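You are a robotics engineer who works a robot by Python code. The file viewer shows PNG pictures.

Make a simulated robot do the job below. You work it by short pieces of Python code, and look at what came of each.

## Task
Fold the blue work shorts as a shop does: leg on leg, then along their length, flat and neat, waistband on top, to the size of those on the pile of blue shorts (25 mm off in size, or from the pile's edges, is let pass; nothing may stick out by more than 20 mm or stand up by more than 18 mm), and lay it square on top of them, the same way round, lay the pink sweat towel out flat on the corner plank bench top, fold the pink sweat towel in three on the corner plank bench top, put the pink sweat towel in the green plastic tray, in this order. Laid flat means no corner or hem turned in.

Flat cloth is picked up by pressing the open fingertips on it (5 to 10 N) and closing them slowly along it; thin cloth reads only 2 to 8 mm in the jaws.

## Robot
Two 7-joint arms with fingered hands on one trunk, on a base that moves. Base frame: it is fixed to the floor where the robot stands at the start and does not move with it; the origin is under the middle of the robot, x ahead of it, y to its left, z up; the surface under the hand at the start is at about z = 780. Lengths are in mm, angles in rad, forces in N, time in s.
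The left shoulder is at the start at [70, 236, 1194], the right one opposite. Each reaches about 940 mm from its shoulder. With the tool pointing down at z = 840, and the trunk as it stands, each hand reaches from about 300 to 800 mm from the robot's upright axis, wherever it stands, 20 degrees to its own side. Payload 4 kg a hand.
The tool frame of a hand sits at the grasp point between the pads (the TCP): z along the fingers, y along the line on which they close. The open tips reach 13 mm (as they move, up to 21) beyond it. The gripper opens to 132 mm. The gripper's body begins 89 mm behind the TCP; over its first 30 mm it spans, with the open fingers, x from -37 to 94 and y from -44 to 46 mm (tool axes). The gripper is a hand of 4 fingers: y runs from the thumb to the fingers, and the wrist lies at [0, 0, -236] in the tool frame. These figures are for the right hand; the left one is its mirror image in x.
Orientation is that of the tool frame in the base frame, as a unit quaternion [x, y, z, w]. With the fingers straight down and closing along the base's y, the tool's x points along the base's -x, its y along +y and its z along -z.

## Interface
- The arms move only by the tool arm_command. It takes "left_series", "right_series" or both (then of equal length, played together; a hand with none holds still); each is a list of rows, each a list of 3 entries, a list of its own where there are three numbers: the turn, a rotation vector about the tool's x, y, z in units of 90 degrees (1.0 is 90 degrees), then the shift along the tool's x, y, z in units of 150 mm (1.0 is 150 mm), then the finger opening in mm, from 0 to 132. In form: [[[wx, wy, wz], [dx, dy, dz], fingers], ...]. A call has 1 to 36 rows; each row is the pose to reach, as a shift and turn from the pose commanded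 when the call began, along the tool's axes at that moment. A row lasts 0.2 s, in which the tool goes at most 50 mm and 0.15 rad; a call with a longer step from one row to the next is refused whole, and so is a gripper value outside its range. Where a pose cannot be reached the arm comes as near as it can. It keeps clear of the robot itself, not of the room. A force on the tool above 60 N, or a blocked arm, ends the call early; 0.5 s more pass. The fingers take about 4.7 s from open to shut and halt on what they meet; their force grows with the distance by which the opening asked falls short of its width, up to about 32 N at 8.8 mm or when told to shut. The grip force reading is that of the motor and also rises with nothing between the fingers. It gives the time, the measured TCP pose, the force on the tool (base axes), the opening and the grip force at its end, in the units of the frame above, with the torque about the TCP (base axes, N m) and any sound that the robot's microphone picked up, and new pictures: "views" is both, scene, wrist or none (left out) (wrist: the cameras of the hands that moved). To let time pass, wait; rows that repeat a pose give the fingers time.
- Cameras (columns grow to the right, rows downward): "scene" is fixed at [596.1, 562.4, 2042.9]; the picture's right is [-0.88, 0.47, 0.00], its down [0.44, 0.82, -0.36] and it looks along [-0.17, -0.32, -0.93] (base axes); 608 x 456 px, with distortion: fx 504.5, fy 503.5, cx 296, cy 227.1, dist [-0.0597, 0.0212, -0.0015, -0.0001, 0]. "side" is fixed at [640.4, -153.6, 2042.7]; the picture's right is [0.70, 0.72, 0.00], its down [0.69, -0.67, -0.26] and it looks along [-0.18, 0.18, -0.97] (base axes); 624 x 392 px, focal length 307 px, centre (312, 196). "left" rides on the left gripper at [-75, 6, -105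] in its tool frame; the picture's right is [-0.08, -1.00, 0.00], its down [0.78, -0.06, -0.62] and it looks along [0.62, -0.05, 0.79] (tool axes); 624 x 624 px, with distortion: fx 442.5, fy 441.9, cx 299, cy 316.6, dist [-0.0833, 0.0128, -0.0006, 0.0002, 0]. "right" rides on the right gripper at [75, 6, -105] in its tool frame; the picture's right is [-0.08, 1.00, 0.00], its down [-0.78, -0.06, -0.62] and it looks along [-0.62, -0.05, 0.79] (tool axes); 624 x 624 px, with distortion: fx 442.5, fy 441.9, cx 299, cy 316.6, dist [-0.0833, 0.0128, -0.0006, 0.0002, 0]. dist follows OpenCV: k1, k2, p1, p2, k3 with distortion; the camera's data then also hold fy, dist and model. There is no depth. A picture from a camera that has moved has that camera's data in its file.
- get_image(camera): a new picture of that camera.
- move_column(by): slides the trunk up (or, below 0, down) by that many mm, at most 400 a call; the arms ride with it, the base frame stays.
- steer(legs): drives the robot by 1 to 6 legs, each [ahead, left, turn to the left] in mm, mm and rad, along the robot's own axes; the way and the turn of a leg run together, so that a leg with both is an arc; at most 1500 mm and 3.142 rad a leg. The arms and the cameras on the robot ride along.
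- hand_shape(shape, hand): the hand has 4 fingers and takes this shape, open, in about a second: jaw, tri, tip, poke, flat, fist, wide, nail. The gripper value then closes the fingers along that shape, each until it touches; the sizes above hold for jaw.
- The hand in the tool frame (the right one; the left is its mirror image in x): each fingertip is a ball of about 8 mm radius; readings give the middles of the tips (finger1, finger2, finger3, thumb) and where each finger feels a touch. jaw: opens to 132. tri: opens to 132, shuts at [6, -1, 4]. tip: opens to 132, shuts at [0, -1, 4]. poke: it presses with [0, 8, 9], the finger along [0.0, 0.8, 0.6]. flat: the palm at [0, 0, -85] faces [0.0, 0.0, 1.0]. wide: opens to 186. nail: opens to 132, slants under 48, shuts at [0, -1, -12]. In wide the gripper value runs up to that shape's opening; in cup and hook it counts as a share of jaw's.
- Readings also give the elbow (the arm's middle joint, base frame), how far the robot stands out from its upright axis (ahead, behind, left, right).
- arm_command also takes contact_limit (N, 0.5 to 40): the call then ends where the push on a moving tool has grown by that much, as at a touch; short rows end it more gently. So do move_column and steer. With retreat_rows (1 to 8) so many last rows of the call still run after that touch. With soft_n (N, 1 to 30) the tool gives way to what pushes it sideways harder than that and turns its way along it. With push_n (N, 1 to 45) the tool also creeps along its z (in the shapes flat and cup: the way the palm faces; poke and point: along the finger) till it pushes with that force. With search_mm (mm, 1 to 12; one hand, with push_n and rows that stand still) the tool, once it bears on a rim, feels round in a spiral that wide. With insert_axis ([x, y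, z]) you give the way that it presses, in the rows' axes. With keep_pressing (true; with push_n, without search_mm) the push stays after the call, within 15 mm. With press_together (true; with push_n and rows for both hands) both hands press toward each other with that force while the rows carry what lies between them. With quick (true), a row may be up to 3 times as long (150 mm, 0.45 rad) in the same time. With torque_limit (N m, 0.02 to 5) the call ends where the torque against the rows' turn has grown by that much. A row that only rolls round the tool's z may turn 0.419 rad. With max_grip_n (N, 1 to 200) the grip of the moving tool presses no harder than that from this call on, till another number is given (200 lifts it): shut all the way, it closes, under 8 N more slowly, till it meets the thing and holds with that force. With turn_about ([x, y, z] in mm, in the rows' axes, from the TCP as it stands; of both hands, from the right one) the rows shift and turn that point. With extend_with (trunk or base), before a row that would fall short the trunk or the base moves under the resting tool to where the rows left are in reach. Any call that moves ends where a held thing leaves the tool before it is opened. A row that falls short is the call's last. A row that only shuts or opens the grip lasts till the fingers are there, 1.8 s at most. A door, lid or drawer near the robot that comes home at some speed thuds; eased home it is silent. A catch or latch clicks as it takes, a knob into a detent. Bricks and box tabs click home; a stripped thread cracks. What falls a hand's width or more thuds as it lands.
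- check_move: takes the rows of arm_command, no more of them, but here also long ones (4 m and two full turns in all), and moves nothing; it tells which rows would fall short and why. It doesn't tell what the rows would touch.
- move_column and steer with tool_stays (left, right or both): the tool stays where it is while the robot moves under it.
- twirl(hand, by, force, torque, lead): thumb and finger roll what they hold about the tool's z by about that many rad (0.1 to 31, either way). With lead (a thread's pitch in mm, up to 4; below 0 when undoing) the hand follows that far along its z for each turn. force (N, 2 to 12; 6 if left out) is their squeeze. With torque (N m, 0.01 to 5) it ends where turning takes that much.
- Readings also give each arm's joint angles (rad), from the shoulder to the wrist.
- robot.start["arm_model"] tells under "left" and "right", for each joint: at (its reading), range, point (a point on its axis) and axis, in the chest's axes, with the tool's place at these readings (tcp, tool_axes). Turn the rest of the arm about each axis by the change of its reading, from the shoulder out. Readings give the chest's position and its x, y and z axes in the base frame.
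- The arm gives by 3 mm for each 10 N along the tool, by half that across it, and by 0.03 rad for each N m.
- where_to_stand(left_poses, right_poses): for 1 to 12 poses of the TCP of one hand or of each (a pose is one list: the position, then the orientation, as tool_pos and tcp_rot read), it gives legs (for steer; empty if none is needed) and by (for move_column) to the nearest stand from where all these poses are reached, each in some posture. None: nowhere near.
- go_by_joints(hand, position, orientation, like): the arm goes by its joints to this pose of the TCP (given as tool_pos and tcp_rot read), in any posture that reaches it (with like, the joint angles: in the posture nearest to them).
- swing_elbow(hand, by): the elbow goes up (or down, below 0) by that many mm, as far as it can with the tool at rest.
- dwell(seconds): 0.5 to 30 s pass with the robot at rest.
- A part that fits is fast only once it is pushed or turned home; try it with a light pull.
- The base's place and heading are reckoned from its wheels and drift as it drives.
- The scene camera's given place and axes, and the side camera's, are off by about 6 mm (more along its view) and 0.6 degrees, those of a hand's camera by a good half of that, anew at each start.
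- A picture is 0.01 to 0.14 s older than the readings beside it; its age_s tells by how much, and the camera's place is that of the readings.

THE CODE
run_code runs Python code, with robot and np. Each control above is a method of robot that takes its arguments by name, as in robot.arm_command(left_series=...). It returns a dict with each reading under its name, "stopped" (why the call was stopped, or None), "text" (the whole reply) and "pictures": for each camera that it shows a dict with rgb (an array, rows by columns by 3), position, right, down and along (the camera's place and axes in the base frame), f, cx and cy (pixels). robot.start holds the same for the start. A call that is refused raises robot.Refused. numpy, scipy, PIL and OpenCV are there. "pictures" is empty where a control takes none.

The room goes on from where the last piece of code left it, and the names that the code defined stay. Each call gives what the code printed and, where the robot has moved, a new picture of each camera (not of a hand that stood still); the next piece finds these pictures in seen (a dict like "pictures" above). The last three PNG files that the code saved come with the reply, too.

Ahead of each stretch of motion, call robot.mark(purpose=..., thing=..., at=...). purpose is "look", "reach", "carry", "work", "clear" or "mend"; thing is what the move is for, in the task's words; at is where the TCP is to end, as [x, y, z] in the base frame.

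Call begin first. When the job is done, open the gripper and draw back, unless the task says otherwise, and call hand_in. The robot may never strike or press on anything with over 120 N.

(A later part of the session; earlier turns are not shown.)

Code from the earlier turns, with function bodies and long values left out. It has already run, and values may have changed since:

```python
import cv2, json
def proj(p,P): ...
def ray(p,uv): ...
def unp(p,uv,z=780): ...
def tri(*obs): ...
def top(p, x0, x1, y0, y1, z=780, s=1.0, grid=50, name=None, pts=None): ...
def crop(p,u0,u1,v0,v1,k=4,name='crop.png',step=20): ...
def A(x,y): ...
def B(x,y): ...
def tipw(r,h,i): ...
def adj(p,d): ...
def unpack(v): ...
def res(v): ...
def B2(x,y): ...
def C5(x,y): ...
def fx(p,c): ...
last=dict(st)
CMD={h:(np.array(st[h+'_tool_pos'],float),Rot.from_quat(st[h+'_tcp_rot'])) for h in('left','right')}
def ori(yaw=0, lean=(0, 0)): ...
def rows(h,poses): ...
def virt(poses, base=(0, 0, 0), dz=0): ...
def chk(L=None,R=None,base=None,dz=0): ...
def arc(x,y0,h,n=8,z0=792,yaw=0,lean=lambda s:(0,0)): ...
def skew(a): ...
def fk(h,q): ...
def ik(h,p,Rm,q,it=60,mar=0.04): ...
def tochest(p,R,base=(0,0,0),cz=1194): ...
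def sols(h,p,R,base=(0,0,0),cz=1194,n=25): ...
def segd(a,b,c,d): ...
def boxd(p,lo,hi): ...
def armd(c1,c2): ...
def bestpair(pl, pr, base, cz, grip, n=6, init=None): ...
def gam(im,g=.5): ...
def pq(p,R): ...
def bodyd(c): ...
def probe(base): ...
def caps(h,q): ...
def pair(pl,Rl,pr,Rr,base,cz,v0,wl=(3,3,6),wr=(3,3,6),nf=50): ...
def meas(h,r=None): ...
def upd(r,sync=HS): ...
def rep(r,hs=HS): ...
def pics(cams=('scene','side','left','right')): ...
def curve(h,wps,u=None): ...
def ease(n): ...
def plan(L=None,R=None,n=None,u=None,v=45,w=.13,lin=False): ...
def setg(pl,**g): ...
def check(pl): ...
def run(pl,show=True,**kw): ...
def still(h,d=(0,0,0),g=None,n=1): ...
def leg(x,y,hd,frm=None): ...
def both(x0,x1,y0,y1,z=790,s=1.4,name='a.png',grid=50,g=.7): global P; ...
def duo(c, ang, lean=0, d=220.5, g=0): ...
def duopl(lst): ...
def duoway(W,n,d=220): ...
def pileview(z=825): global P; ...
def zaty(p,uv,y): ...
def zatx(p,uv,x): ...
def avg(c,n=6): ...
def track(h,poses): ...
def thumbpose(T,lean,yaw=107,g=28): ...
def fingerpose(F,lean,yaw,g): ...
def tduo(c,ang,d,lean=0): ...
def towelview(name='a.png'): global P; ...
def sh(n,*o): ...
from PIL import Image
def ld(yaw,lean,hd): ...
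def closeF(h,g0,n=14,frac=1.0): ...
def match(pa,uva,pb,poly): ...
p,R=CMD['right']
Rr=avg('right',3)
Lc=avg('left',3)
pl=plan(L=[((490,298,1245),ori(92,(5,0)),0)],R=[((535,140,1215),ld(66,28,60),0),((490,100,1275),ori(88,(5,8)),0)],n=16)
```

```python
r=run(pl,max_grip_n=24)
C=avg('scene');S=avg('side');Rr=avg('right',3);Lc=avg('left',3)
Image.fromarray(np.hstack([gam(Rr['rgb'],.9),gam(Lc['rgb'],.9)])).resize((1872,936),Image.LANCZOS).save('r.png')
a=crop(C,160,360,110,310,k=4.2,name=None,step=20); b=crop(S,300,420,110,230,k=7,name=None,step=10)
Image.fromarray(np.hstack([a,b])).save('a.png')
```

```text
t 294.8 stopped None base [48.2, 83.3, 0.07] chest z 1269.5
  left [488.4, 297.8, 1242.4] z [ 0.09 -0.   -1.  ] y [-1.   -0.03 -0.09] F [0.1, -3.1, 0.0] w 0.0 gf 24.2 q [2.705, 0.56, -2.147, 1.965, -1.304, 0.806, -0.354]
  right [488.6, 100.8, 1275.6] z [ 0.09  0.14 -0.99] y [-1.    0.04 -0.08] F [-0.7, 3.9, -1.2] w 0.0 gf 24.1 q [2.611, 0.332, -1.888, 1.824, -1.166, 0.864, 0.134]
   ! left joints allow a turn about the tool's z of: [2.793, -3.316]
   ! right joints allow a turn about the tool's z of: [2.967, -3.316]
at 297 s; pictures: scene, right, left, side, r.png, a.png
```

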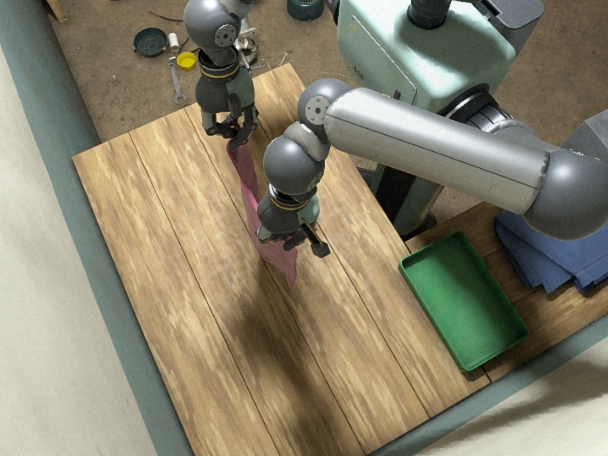

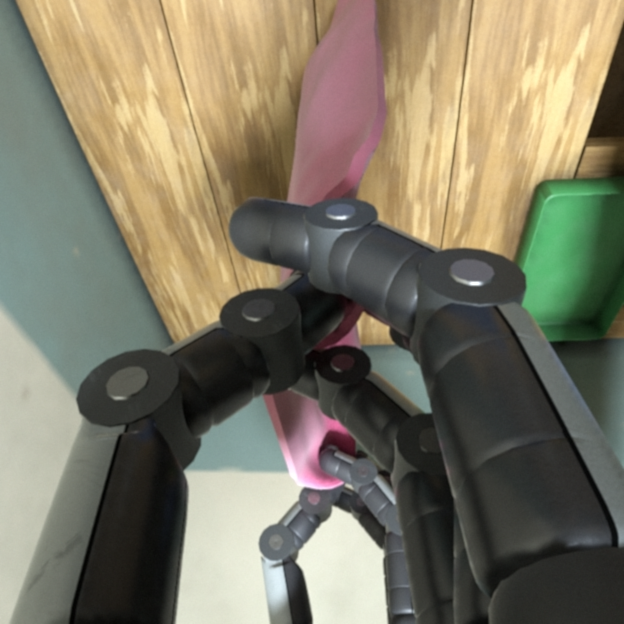

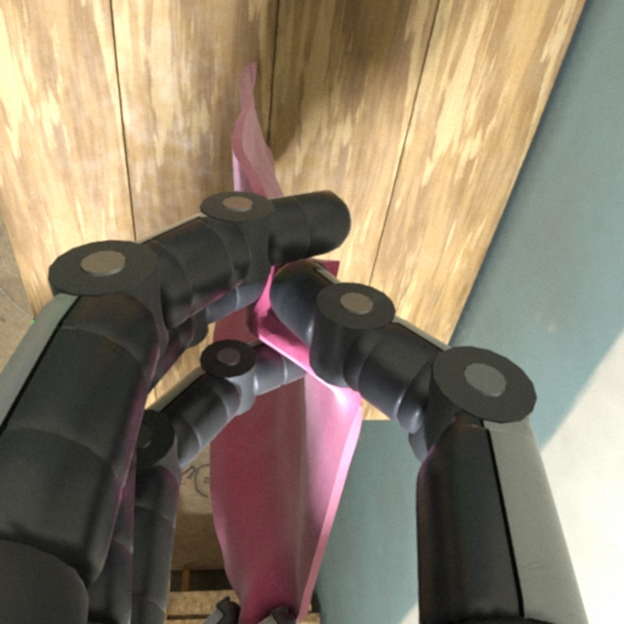

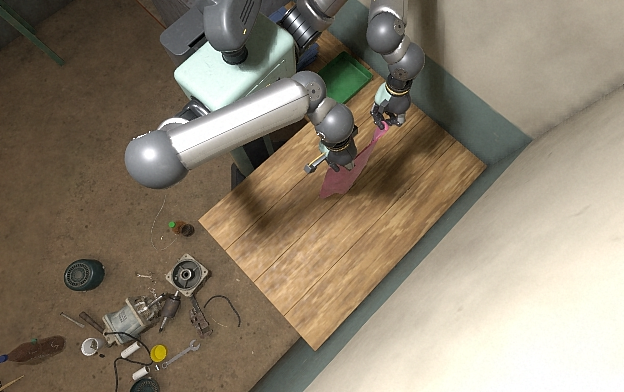

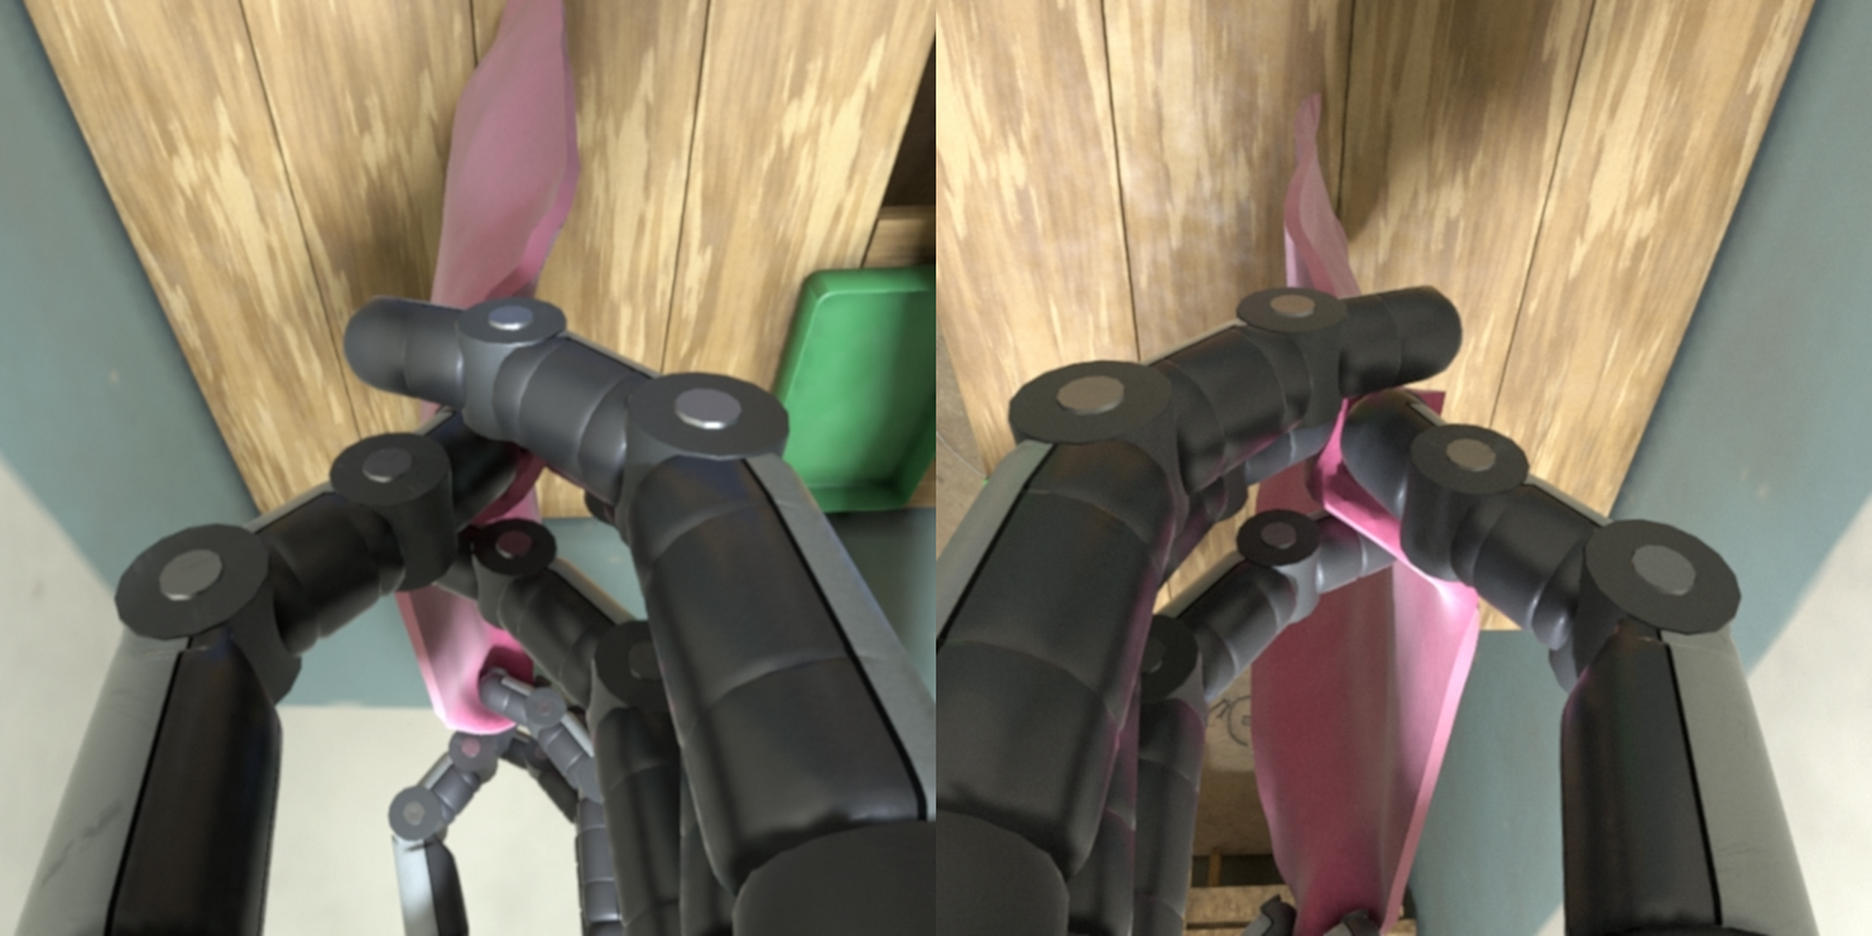

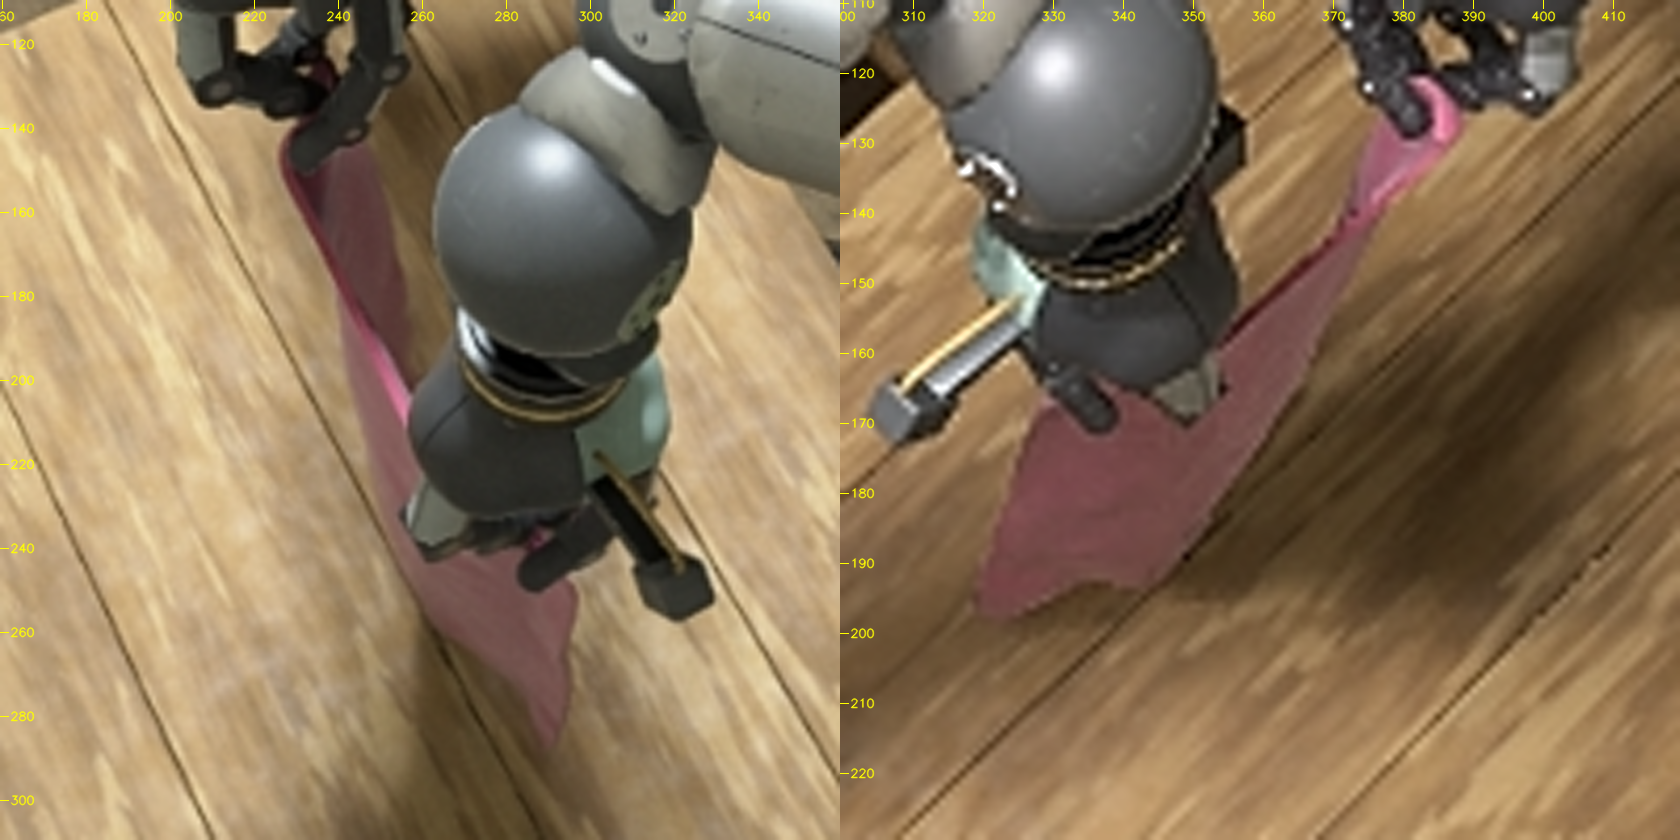

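```python
print('K',tri((C,(290.5,288.5)),(Lc,(251,62))))
for z in (785,800,820): print(z,unp(S,[(319,197.5),(343,193)],z).round())
def lay(x0,x1,l0,l1,n=24,dz=30):
    W=[]
    return W
def hands(x,z,lean,dx=0,dz=0,yl=292,yr=96):
    return (np.array([x-dx,yl,z-dz]),ori(90,(lean,0)),0),(np.array([x,yr,z]),ori(90,(lean,4)),0)
for x in (400,360,330):
  for ln in (5,-10,-25):
    a,b=hands(x,1275,ln,0,30); pl=plan(L=[a],R=[b],n=6); print(x,ln,check(pl)[:150])
for x in (740,760):
  for ln in (0,-15,-30):
    a,b=hands(x,805,ln,30,0); pl=plan(L=[a],R=[b],n=6); print(x,ln,check(pl)[:150])
```

```text
K (array([473.74101294, 300.15714094, 824.46056528]), [0.6, 0.6])
785 [[434.  96. 785.]
 [492. 183. 785.]]
800 [[436.  93. 800.]
 [493. 179. 800.]]
820 [[440.  89. 820.]
 [496. 173. 820.]]
400 5 every row is in reach
400 -10 every row is in reach
400 -25 every row is in reach
360 5 every row is in reach
360 -10 every row is in reach
360 -25 every row is in reach
330 5 every row is in reach
330 -10 every row is in reach
330 -25 every row is in reach
740 0 every row is in reach
740 -15 left hand would fall short: row 14, 15, 16 (row 14: joint 3 at its end (1 is at the shoulder); short by 22.0 mm and 0.017 rad; the last pose is in rea
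740 -30 left hand would fall short: row 11, 12, 13, 14, 15, 16 (row 11: joint 3 at its end (1 is at the shoulder); short by 13.0 mm and 0.017 rad; no clear po
760 0 right hand would fall short: row 15, 16 (row 15: joint 3 at its end (1 is at the shoulder); short by 7.0 mm and 0.0 rad; another posture of the arm re
760 -15 left hand would fall short: row 13, 14, 15, 16 (row 13: joint 3 at its end (1 is at the shoulder); short by 12.0 mm and 0.017 rad; the last pose is in
760 -30 left hand would fall short: row 11, 12, 13, 14, 15, 16 (row 11: joint 3 at its end (1 is at the shoulder); short by 30.0 mm and 0.035 rad; no clear po
at 297 s; pictures: scene, side
```

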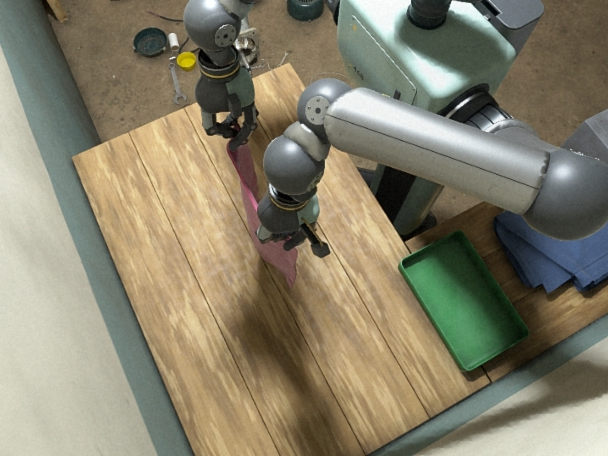

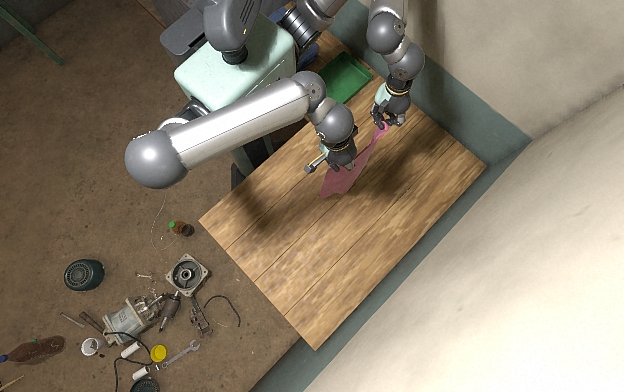

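```python
def hands(x,z,lean,dx=0,dz=0,yl=232,yr=35):
    return (np.array([x-dx,yl,z-dz]),ori(90,(lean,0)),0),(np.array([x,yr,z]),ori(90,(lean,4)),0)
Wp=[hands(390,1278,3,0,31,262,65),hands(305,1262,0,0,31),hands(375,1185,0,2,30),hands(520,1060,0,8,27),hands(660,915,0,20,18),hands(725,835,-2,29,8),hands(742,808,-3,31,2)]
pos=np.array([CMD['right'][0]]+[w[1][0] for w in Wp]); d=np.linalg.norm(np.diff(pos,axis=0),axis=1); d[1]*=1.3; d[2]*=1.3; u=np.r_[0,np.cumsum(d)]/d.sum(); u[-1]=1
pl=plan(L=[w[0] for w in Wp],R=[w[1] for w in Wp],n=36,u=u)
print(len(pl['left']),check(pl)); print([round(float(np.linalg.norm(a[0]-b[0]))) for a,b in zip(pl['left'],pl['right'])])
print(np.array([q[0] for q in pl['right']]).round()[::2])
```

```text
36 every row is in reach
[200, 200, 200, 200, 200, 199, 199, 199, 199, 199, 199, 199, 199, 199, 199, 199, 199, 199, 199, 199, 199, 199, 199, 199, 199, 199, 199, 199, 199, 199, 199, 199, 199, 199, 199, 199]
[[ 477.   96. 1276.]
 [ 447.   85. 1277.]
 [ 411.   72. 1278.]
 [ 372.   59. 1277.]
 [ 326.   43. 1272.]
 [ 305.   35. 1261.]
 [ 328.   35. 1232.]
 [ 369.   35. 1191.]
 [ 411.   35. 1152.]
 [ 460.   35. 1111.]
 [ 510.   35. 1069.]
 [ 554.   35. 1027.]
 [ 595.   35.  986.]
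 [ 632.   35.  946.]
 [ 666.   35.  908.]
 [ 695.   35.  874.]
 [ 719.   35.  844.]
 [ 736.   35.  819.]]
at 297 s; pictures: scene, side
```

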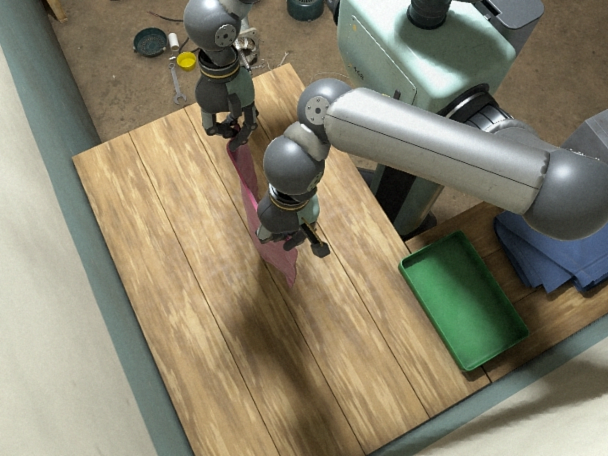

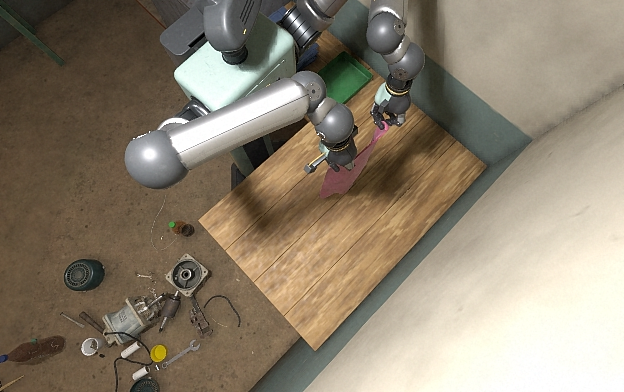

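```python
robot.mark(purpose='carry',thing='pink sweat towel',at=[742,35,808])
r=run(pl)
both(200,845,-120,400,z=786,s=1.6)
Rr=avg('right',3);Lc=avg('left',3)
Image.fromarray(np.hstack([gam(Rr['rgb'],.9),gam(Lc['rgb'],.9)])).resize((1872,936),Image.LANCZOS).save('r.png')
```

```text
t 304.8 stopped None base [48.2, 83.3, 0.07] chest z 1269.7
  left [712.4, 231.5, 803.8] z [-0.06 -0.   -1.  ] y [-1.   -0.    0.06] F [-0.7, -1.6, 2.4] w 0.0 gf 23.7 q [1.452, -0.152, -2.443, 0.45, -1.035, 0.714, -0.805]
  right [743.5, 36.3, 808.4] z [-0.05  0.07 -1.  ] y [-1.   -0.    0.05] F [-1.6, 2.3, -0.3] w 0.0 gf 24.1 q [1.447, -0.133, -2.477, 0.408, -0.939, 0.801, -0.641]
   ! left joints allow a turn about the tool's z of: [2.269, -3.84]
   ! right joints allow a turn about the tool's z of: [3.665, -2.443]
at 305 s; pictures: scene, right, left, side, a.png, r.png
```

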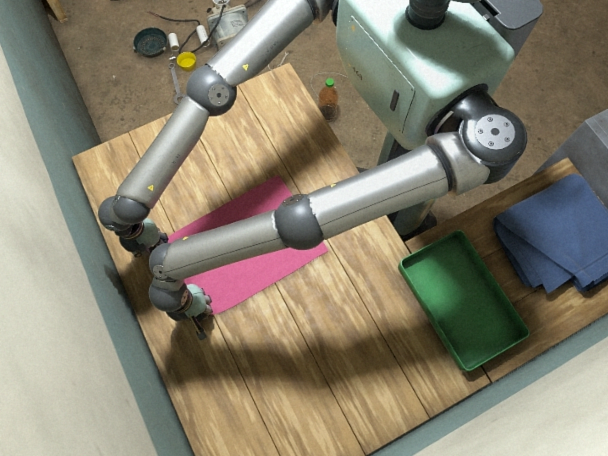

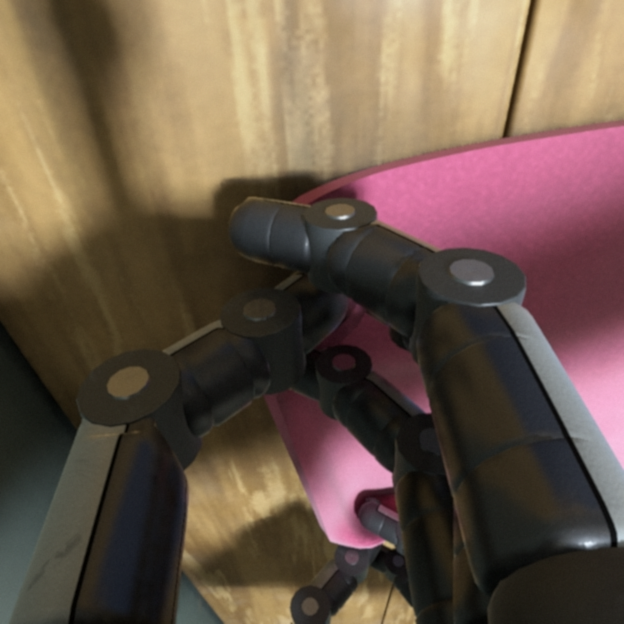

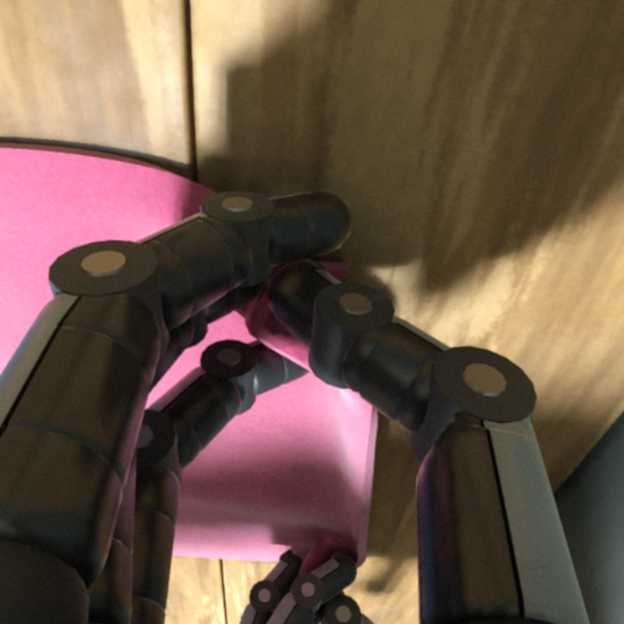

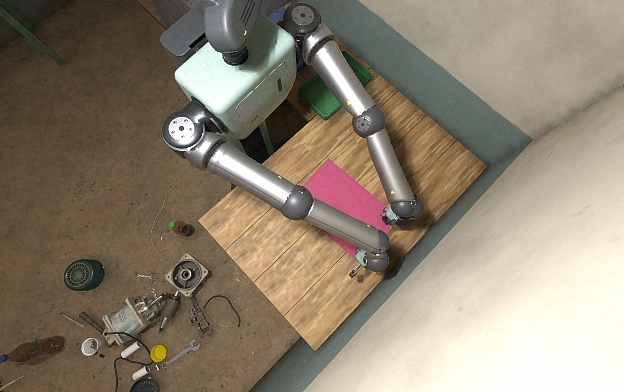

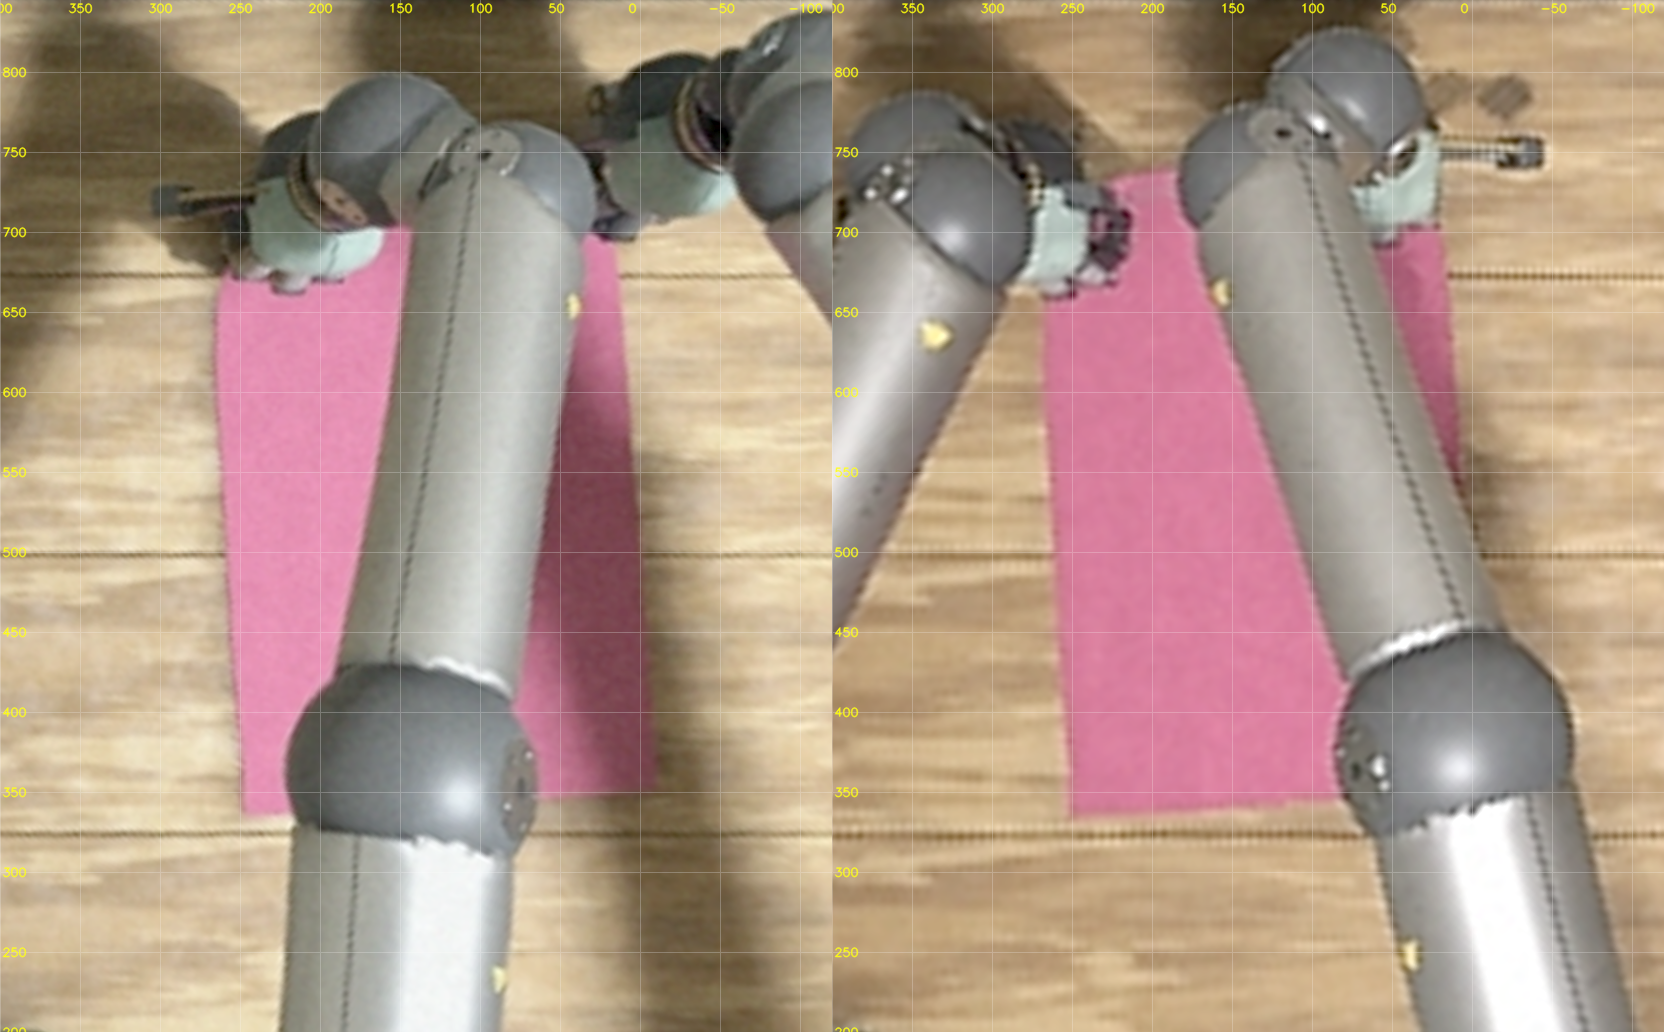

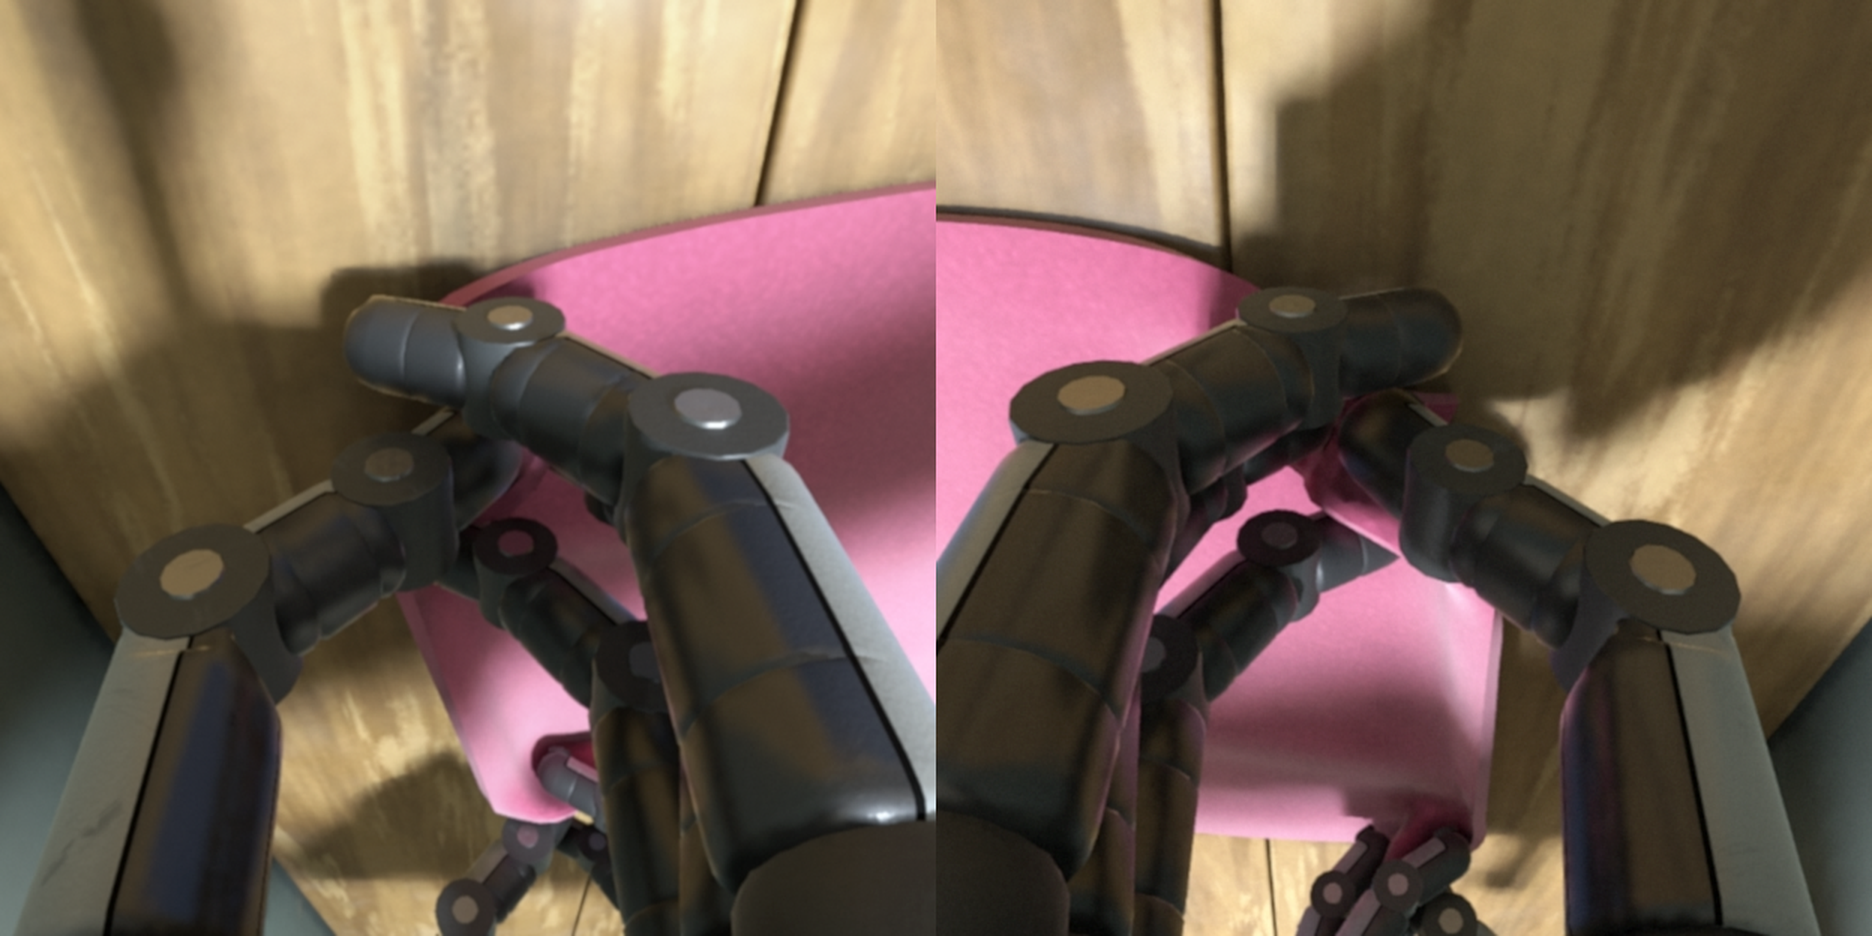

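```python
robot.mark(purpose='clear',thing='pink sweat towel',at=[384,19,890])
pL,RL=CMD['left'];pR,RR=CMD['right']
relL=[(pL+[1.5*i,1.5*i,0.6*i],RL,g) for i,g in zip(range(1,8),[6,12,18,24,30,36,42])]
relR=[(pR+[0,-1.0*i,0.3*i],RR,g) for i,g in zip(range(1,8),[6,12,18,24,30,36,42])]
sv=dict(CMD); CMD['left']=relL[-1][:2]; CMD['right']=relR[-1][:2]
a=plan(L=[((712,243,860),ori(91,(0,0)),50),((560,235,905),ori(93),56),((372,222,885),ori(93.4),56)],R=[((730,28,865),ori(91,(0,2)),50),((570,22,905),ori(93),56),((384,17,885),ori(93.4),56)],n=14)
CMD.update(sv)
pl={'left':relL+[(p,R,56) for p,R,_ in a['left']],'right':relR+[(p,R,56) for p,R,_ in a['right']]}
print(len(pl['left']),check(pl))
if 'every row' in check(pl):
    r=run(pl)
    both(250,845,-120,400,z=786,s=1.6)
    Rr=avg('right',3);Lc=avg('left',3)
    Image.fromarray(np.hstack([gam(Rr['rgb'],.9),gam(Lc['rgb'],.9)])).resize((1872,936),Image.LANCZOS).save('r.png')
```

```text
21 every row is in reach
t 309.6 stopped None base [48.2, 83.3, 0.07] chest z 1270.0
  left [370.3, 221.8, 882.5] z [ 0. -0. -1.] y [-1.   -0.06  0.  ] F [-0.2, 0.8, 0.2] w 54.7 gf 0.1 q [1.667, 0.483, -1.97, 2.342, -1.255, -0.183, 0.23]
  right [383.2, 16.7, 885.6] z [-0.  0. -1.] y [-1.   -0.06  0.  ] F [-0.6, 0.4, -0.1] w 55.1 gf 0.1 q [1.693, 0.412, -1.977, 2.325, -1.227, -0.161, 0.305]
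   ! left joints allow a turn about the tool's z of: [3.142, -2.793]
   ! right joints allow a turn about the tool's z of: [2.618, -3.316]
at 310 s; pictures: scene, right, left, side, a.png, r.png
```

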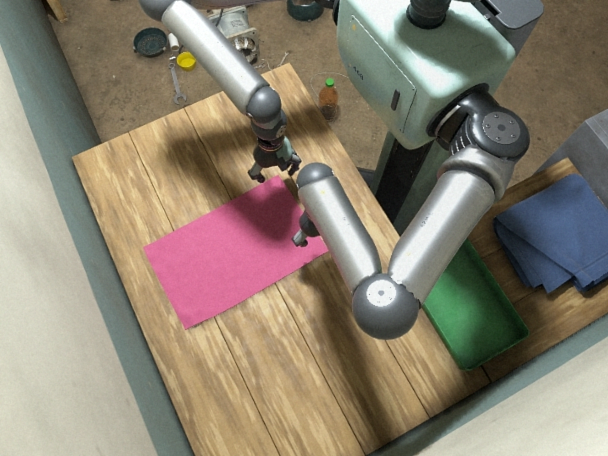

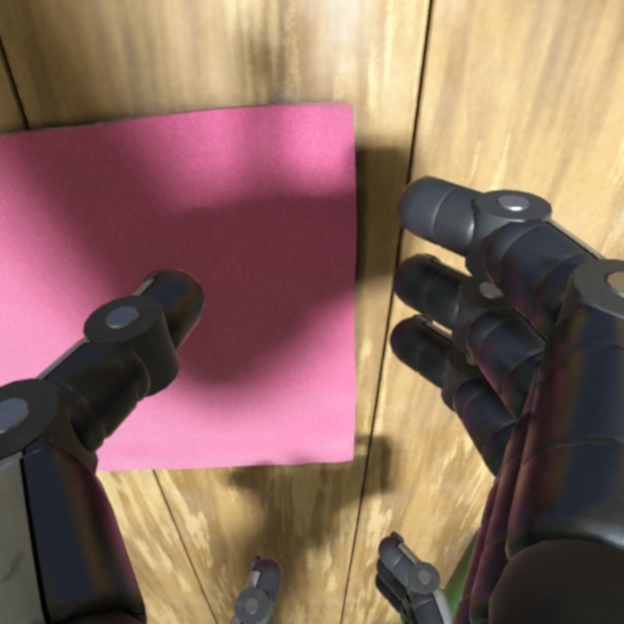

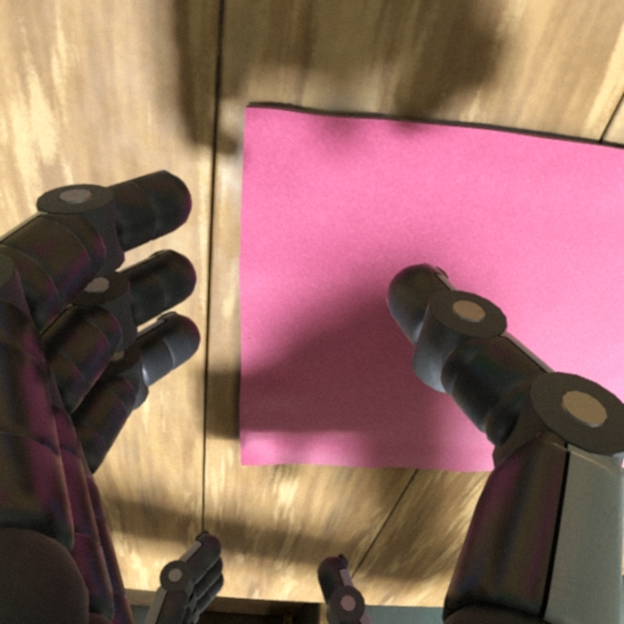

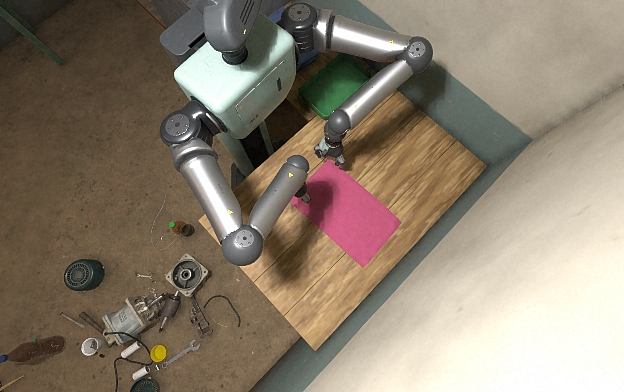

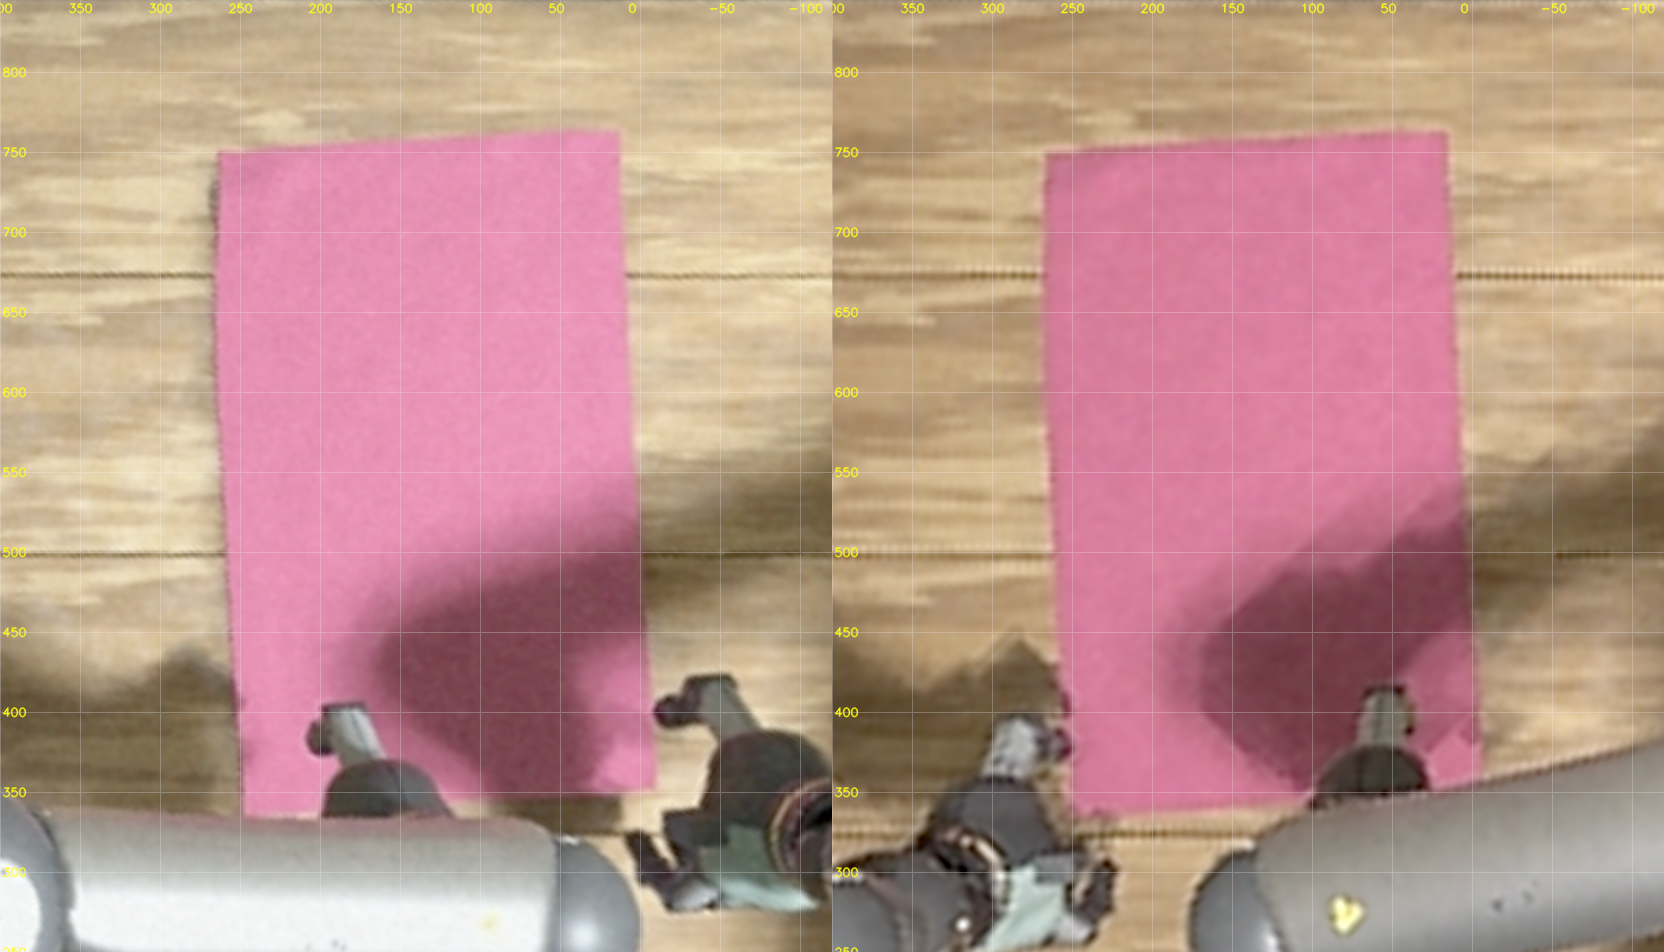

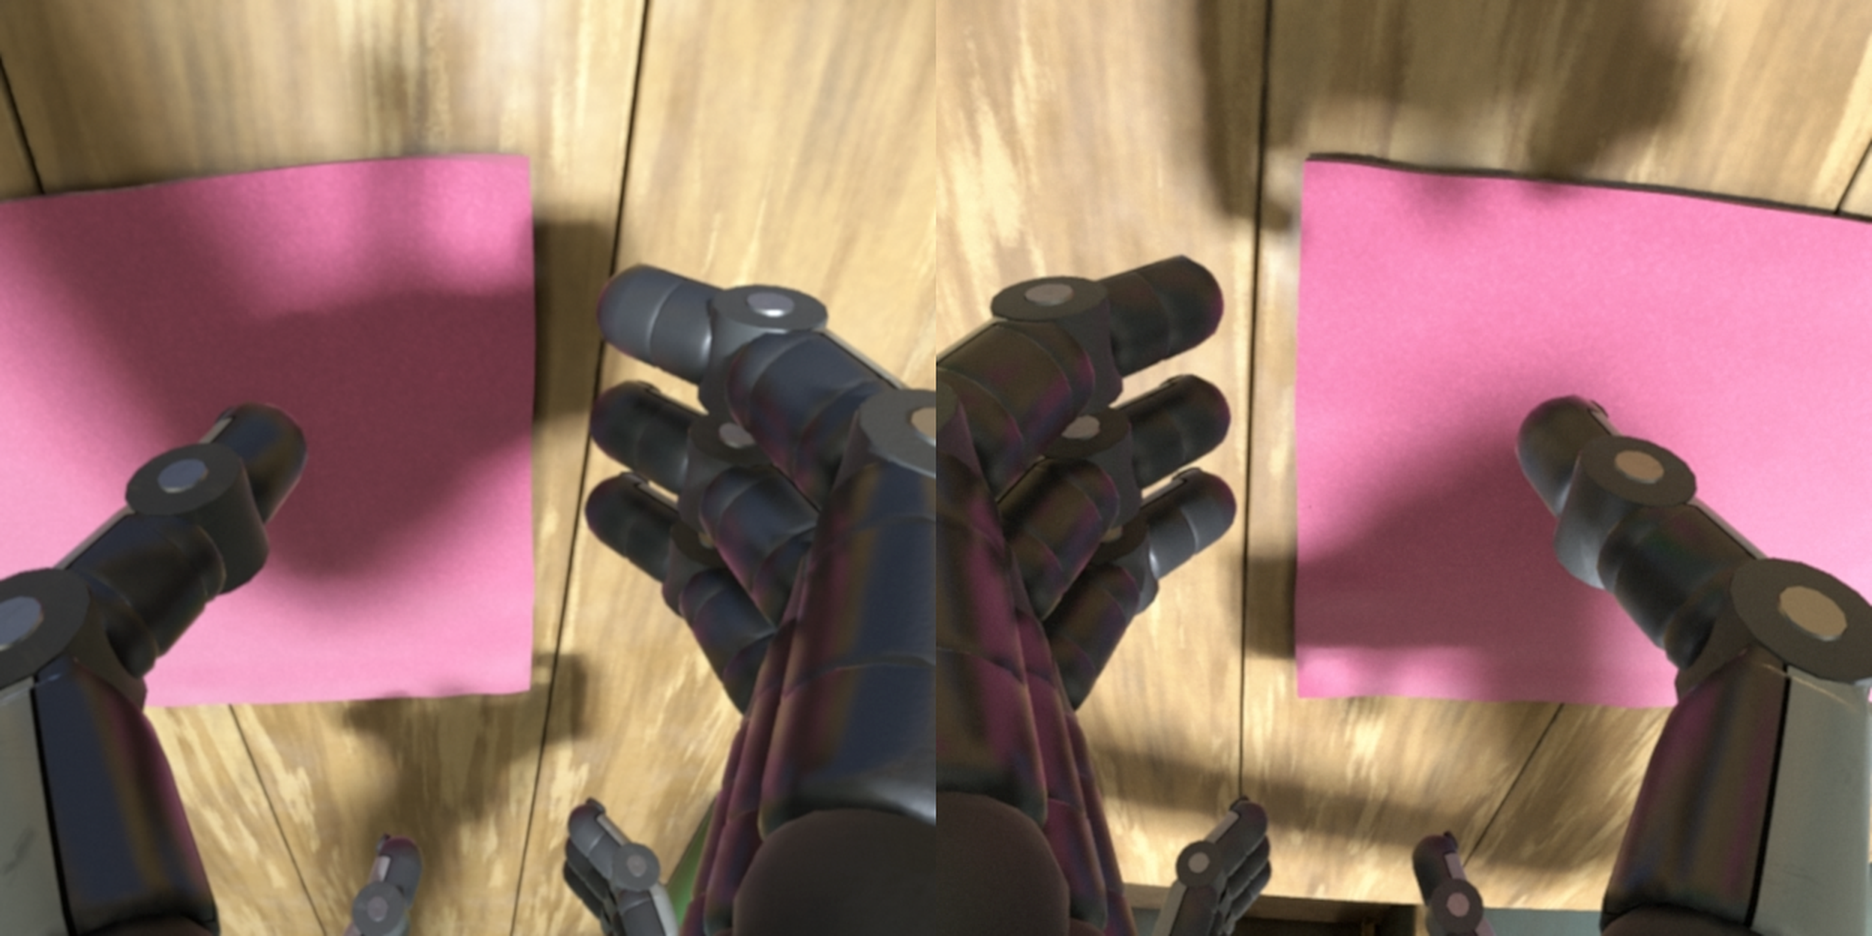

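```python
C=avg('scene',10);S=avg('side',10);Rr=avg('right',4);Lc=avg('left',4)
crop(C,130,345,165,340,k=6,name='a.png',step=20)
print('L cam K,F',unp(Lc,[(246.5,107),(241.5,464),(600,147),(241,250)],788)[:,:2].round(1).tolist())
print('R cam F,K',unp(Rr,[(352.5,104),(353.5,460.5),(30,131),(356,250)],788)[:,:2].round(1).tolist())
def towelmask(p,x0=250,x1=845,y0=-120,y1=400,z=786,s=2):
    im=top(p,x0,x1,y0,y1,z=z,s=s,grid=0).astype(float); m=((im[...,2]-im[...,1])>8)&((im[...,0]-im[...,1])>35)
    m=cv2.morphologyEx(m.astype(np.uint8),cv2.MORPH_OPEN,np.ones((3,3)))
    n,lab,st,_=cv2.connectedComponentsWithStats(m); k=1+np.argmax(st[1:,4]); rr,cc=np.nonzero(lab==k)
    XY=np.c_[x1-(rr+.5)/s,y1-(cc+.5)/s].astype(np.float32); rect=cv2.minAreaRect(XY)
    return np.round(rect[0],1),np.round(rect[1],1),round(rect[2],1),round(len(XY)/s/s/(rect[1][0]*rect[1][1]),3),cv2.boxPoints(rect).round().tolist()
print(towelmask(C));print(towelmask(S))
```

```text
L cam K,F [[343.6, 250.1], [356.9, -8.9], [503.0, 258.2], [345.8, 180.8]]
R cam F,K [[360.0, -14.0], [343.9, 249.8], [505.1, -7.5], [354.3, 58.1]]
(array([550. , 131.1]), array([416.7, 263. ]), 3.8, 0.916, [[333.0, 248.0], [351.0, -14.0], [767.0, 14.0], [749.0, 276.0]])
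(array([549.7, 135.5]), array([414.7, 259.2]), 3.2, 0.867, [[335.0, 253.0], [350.0, -6.0], [764.0, 18.0], [749.0, 277.0]])
at 310 s; pictures: a.png
```

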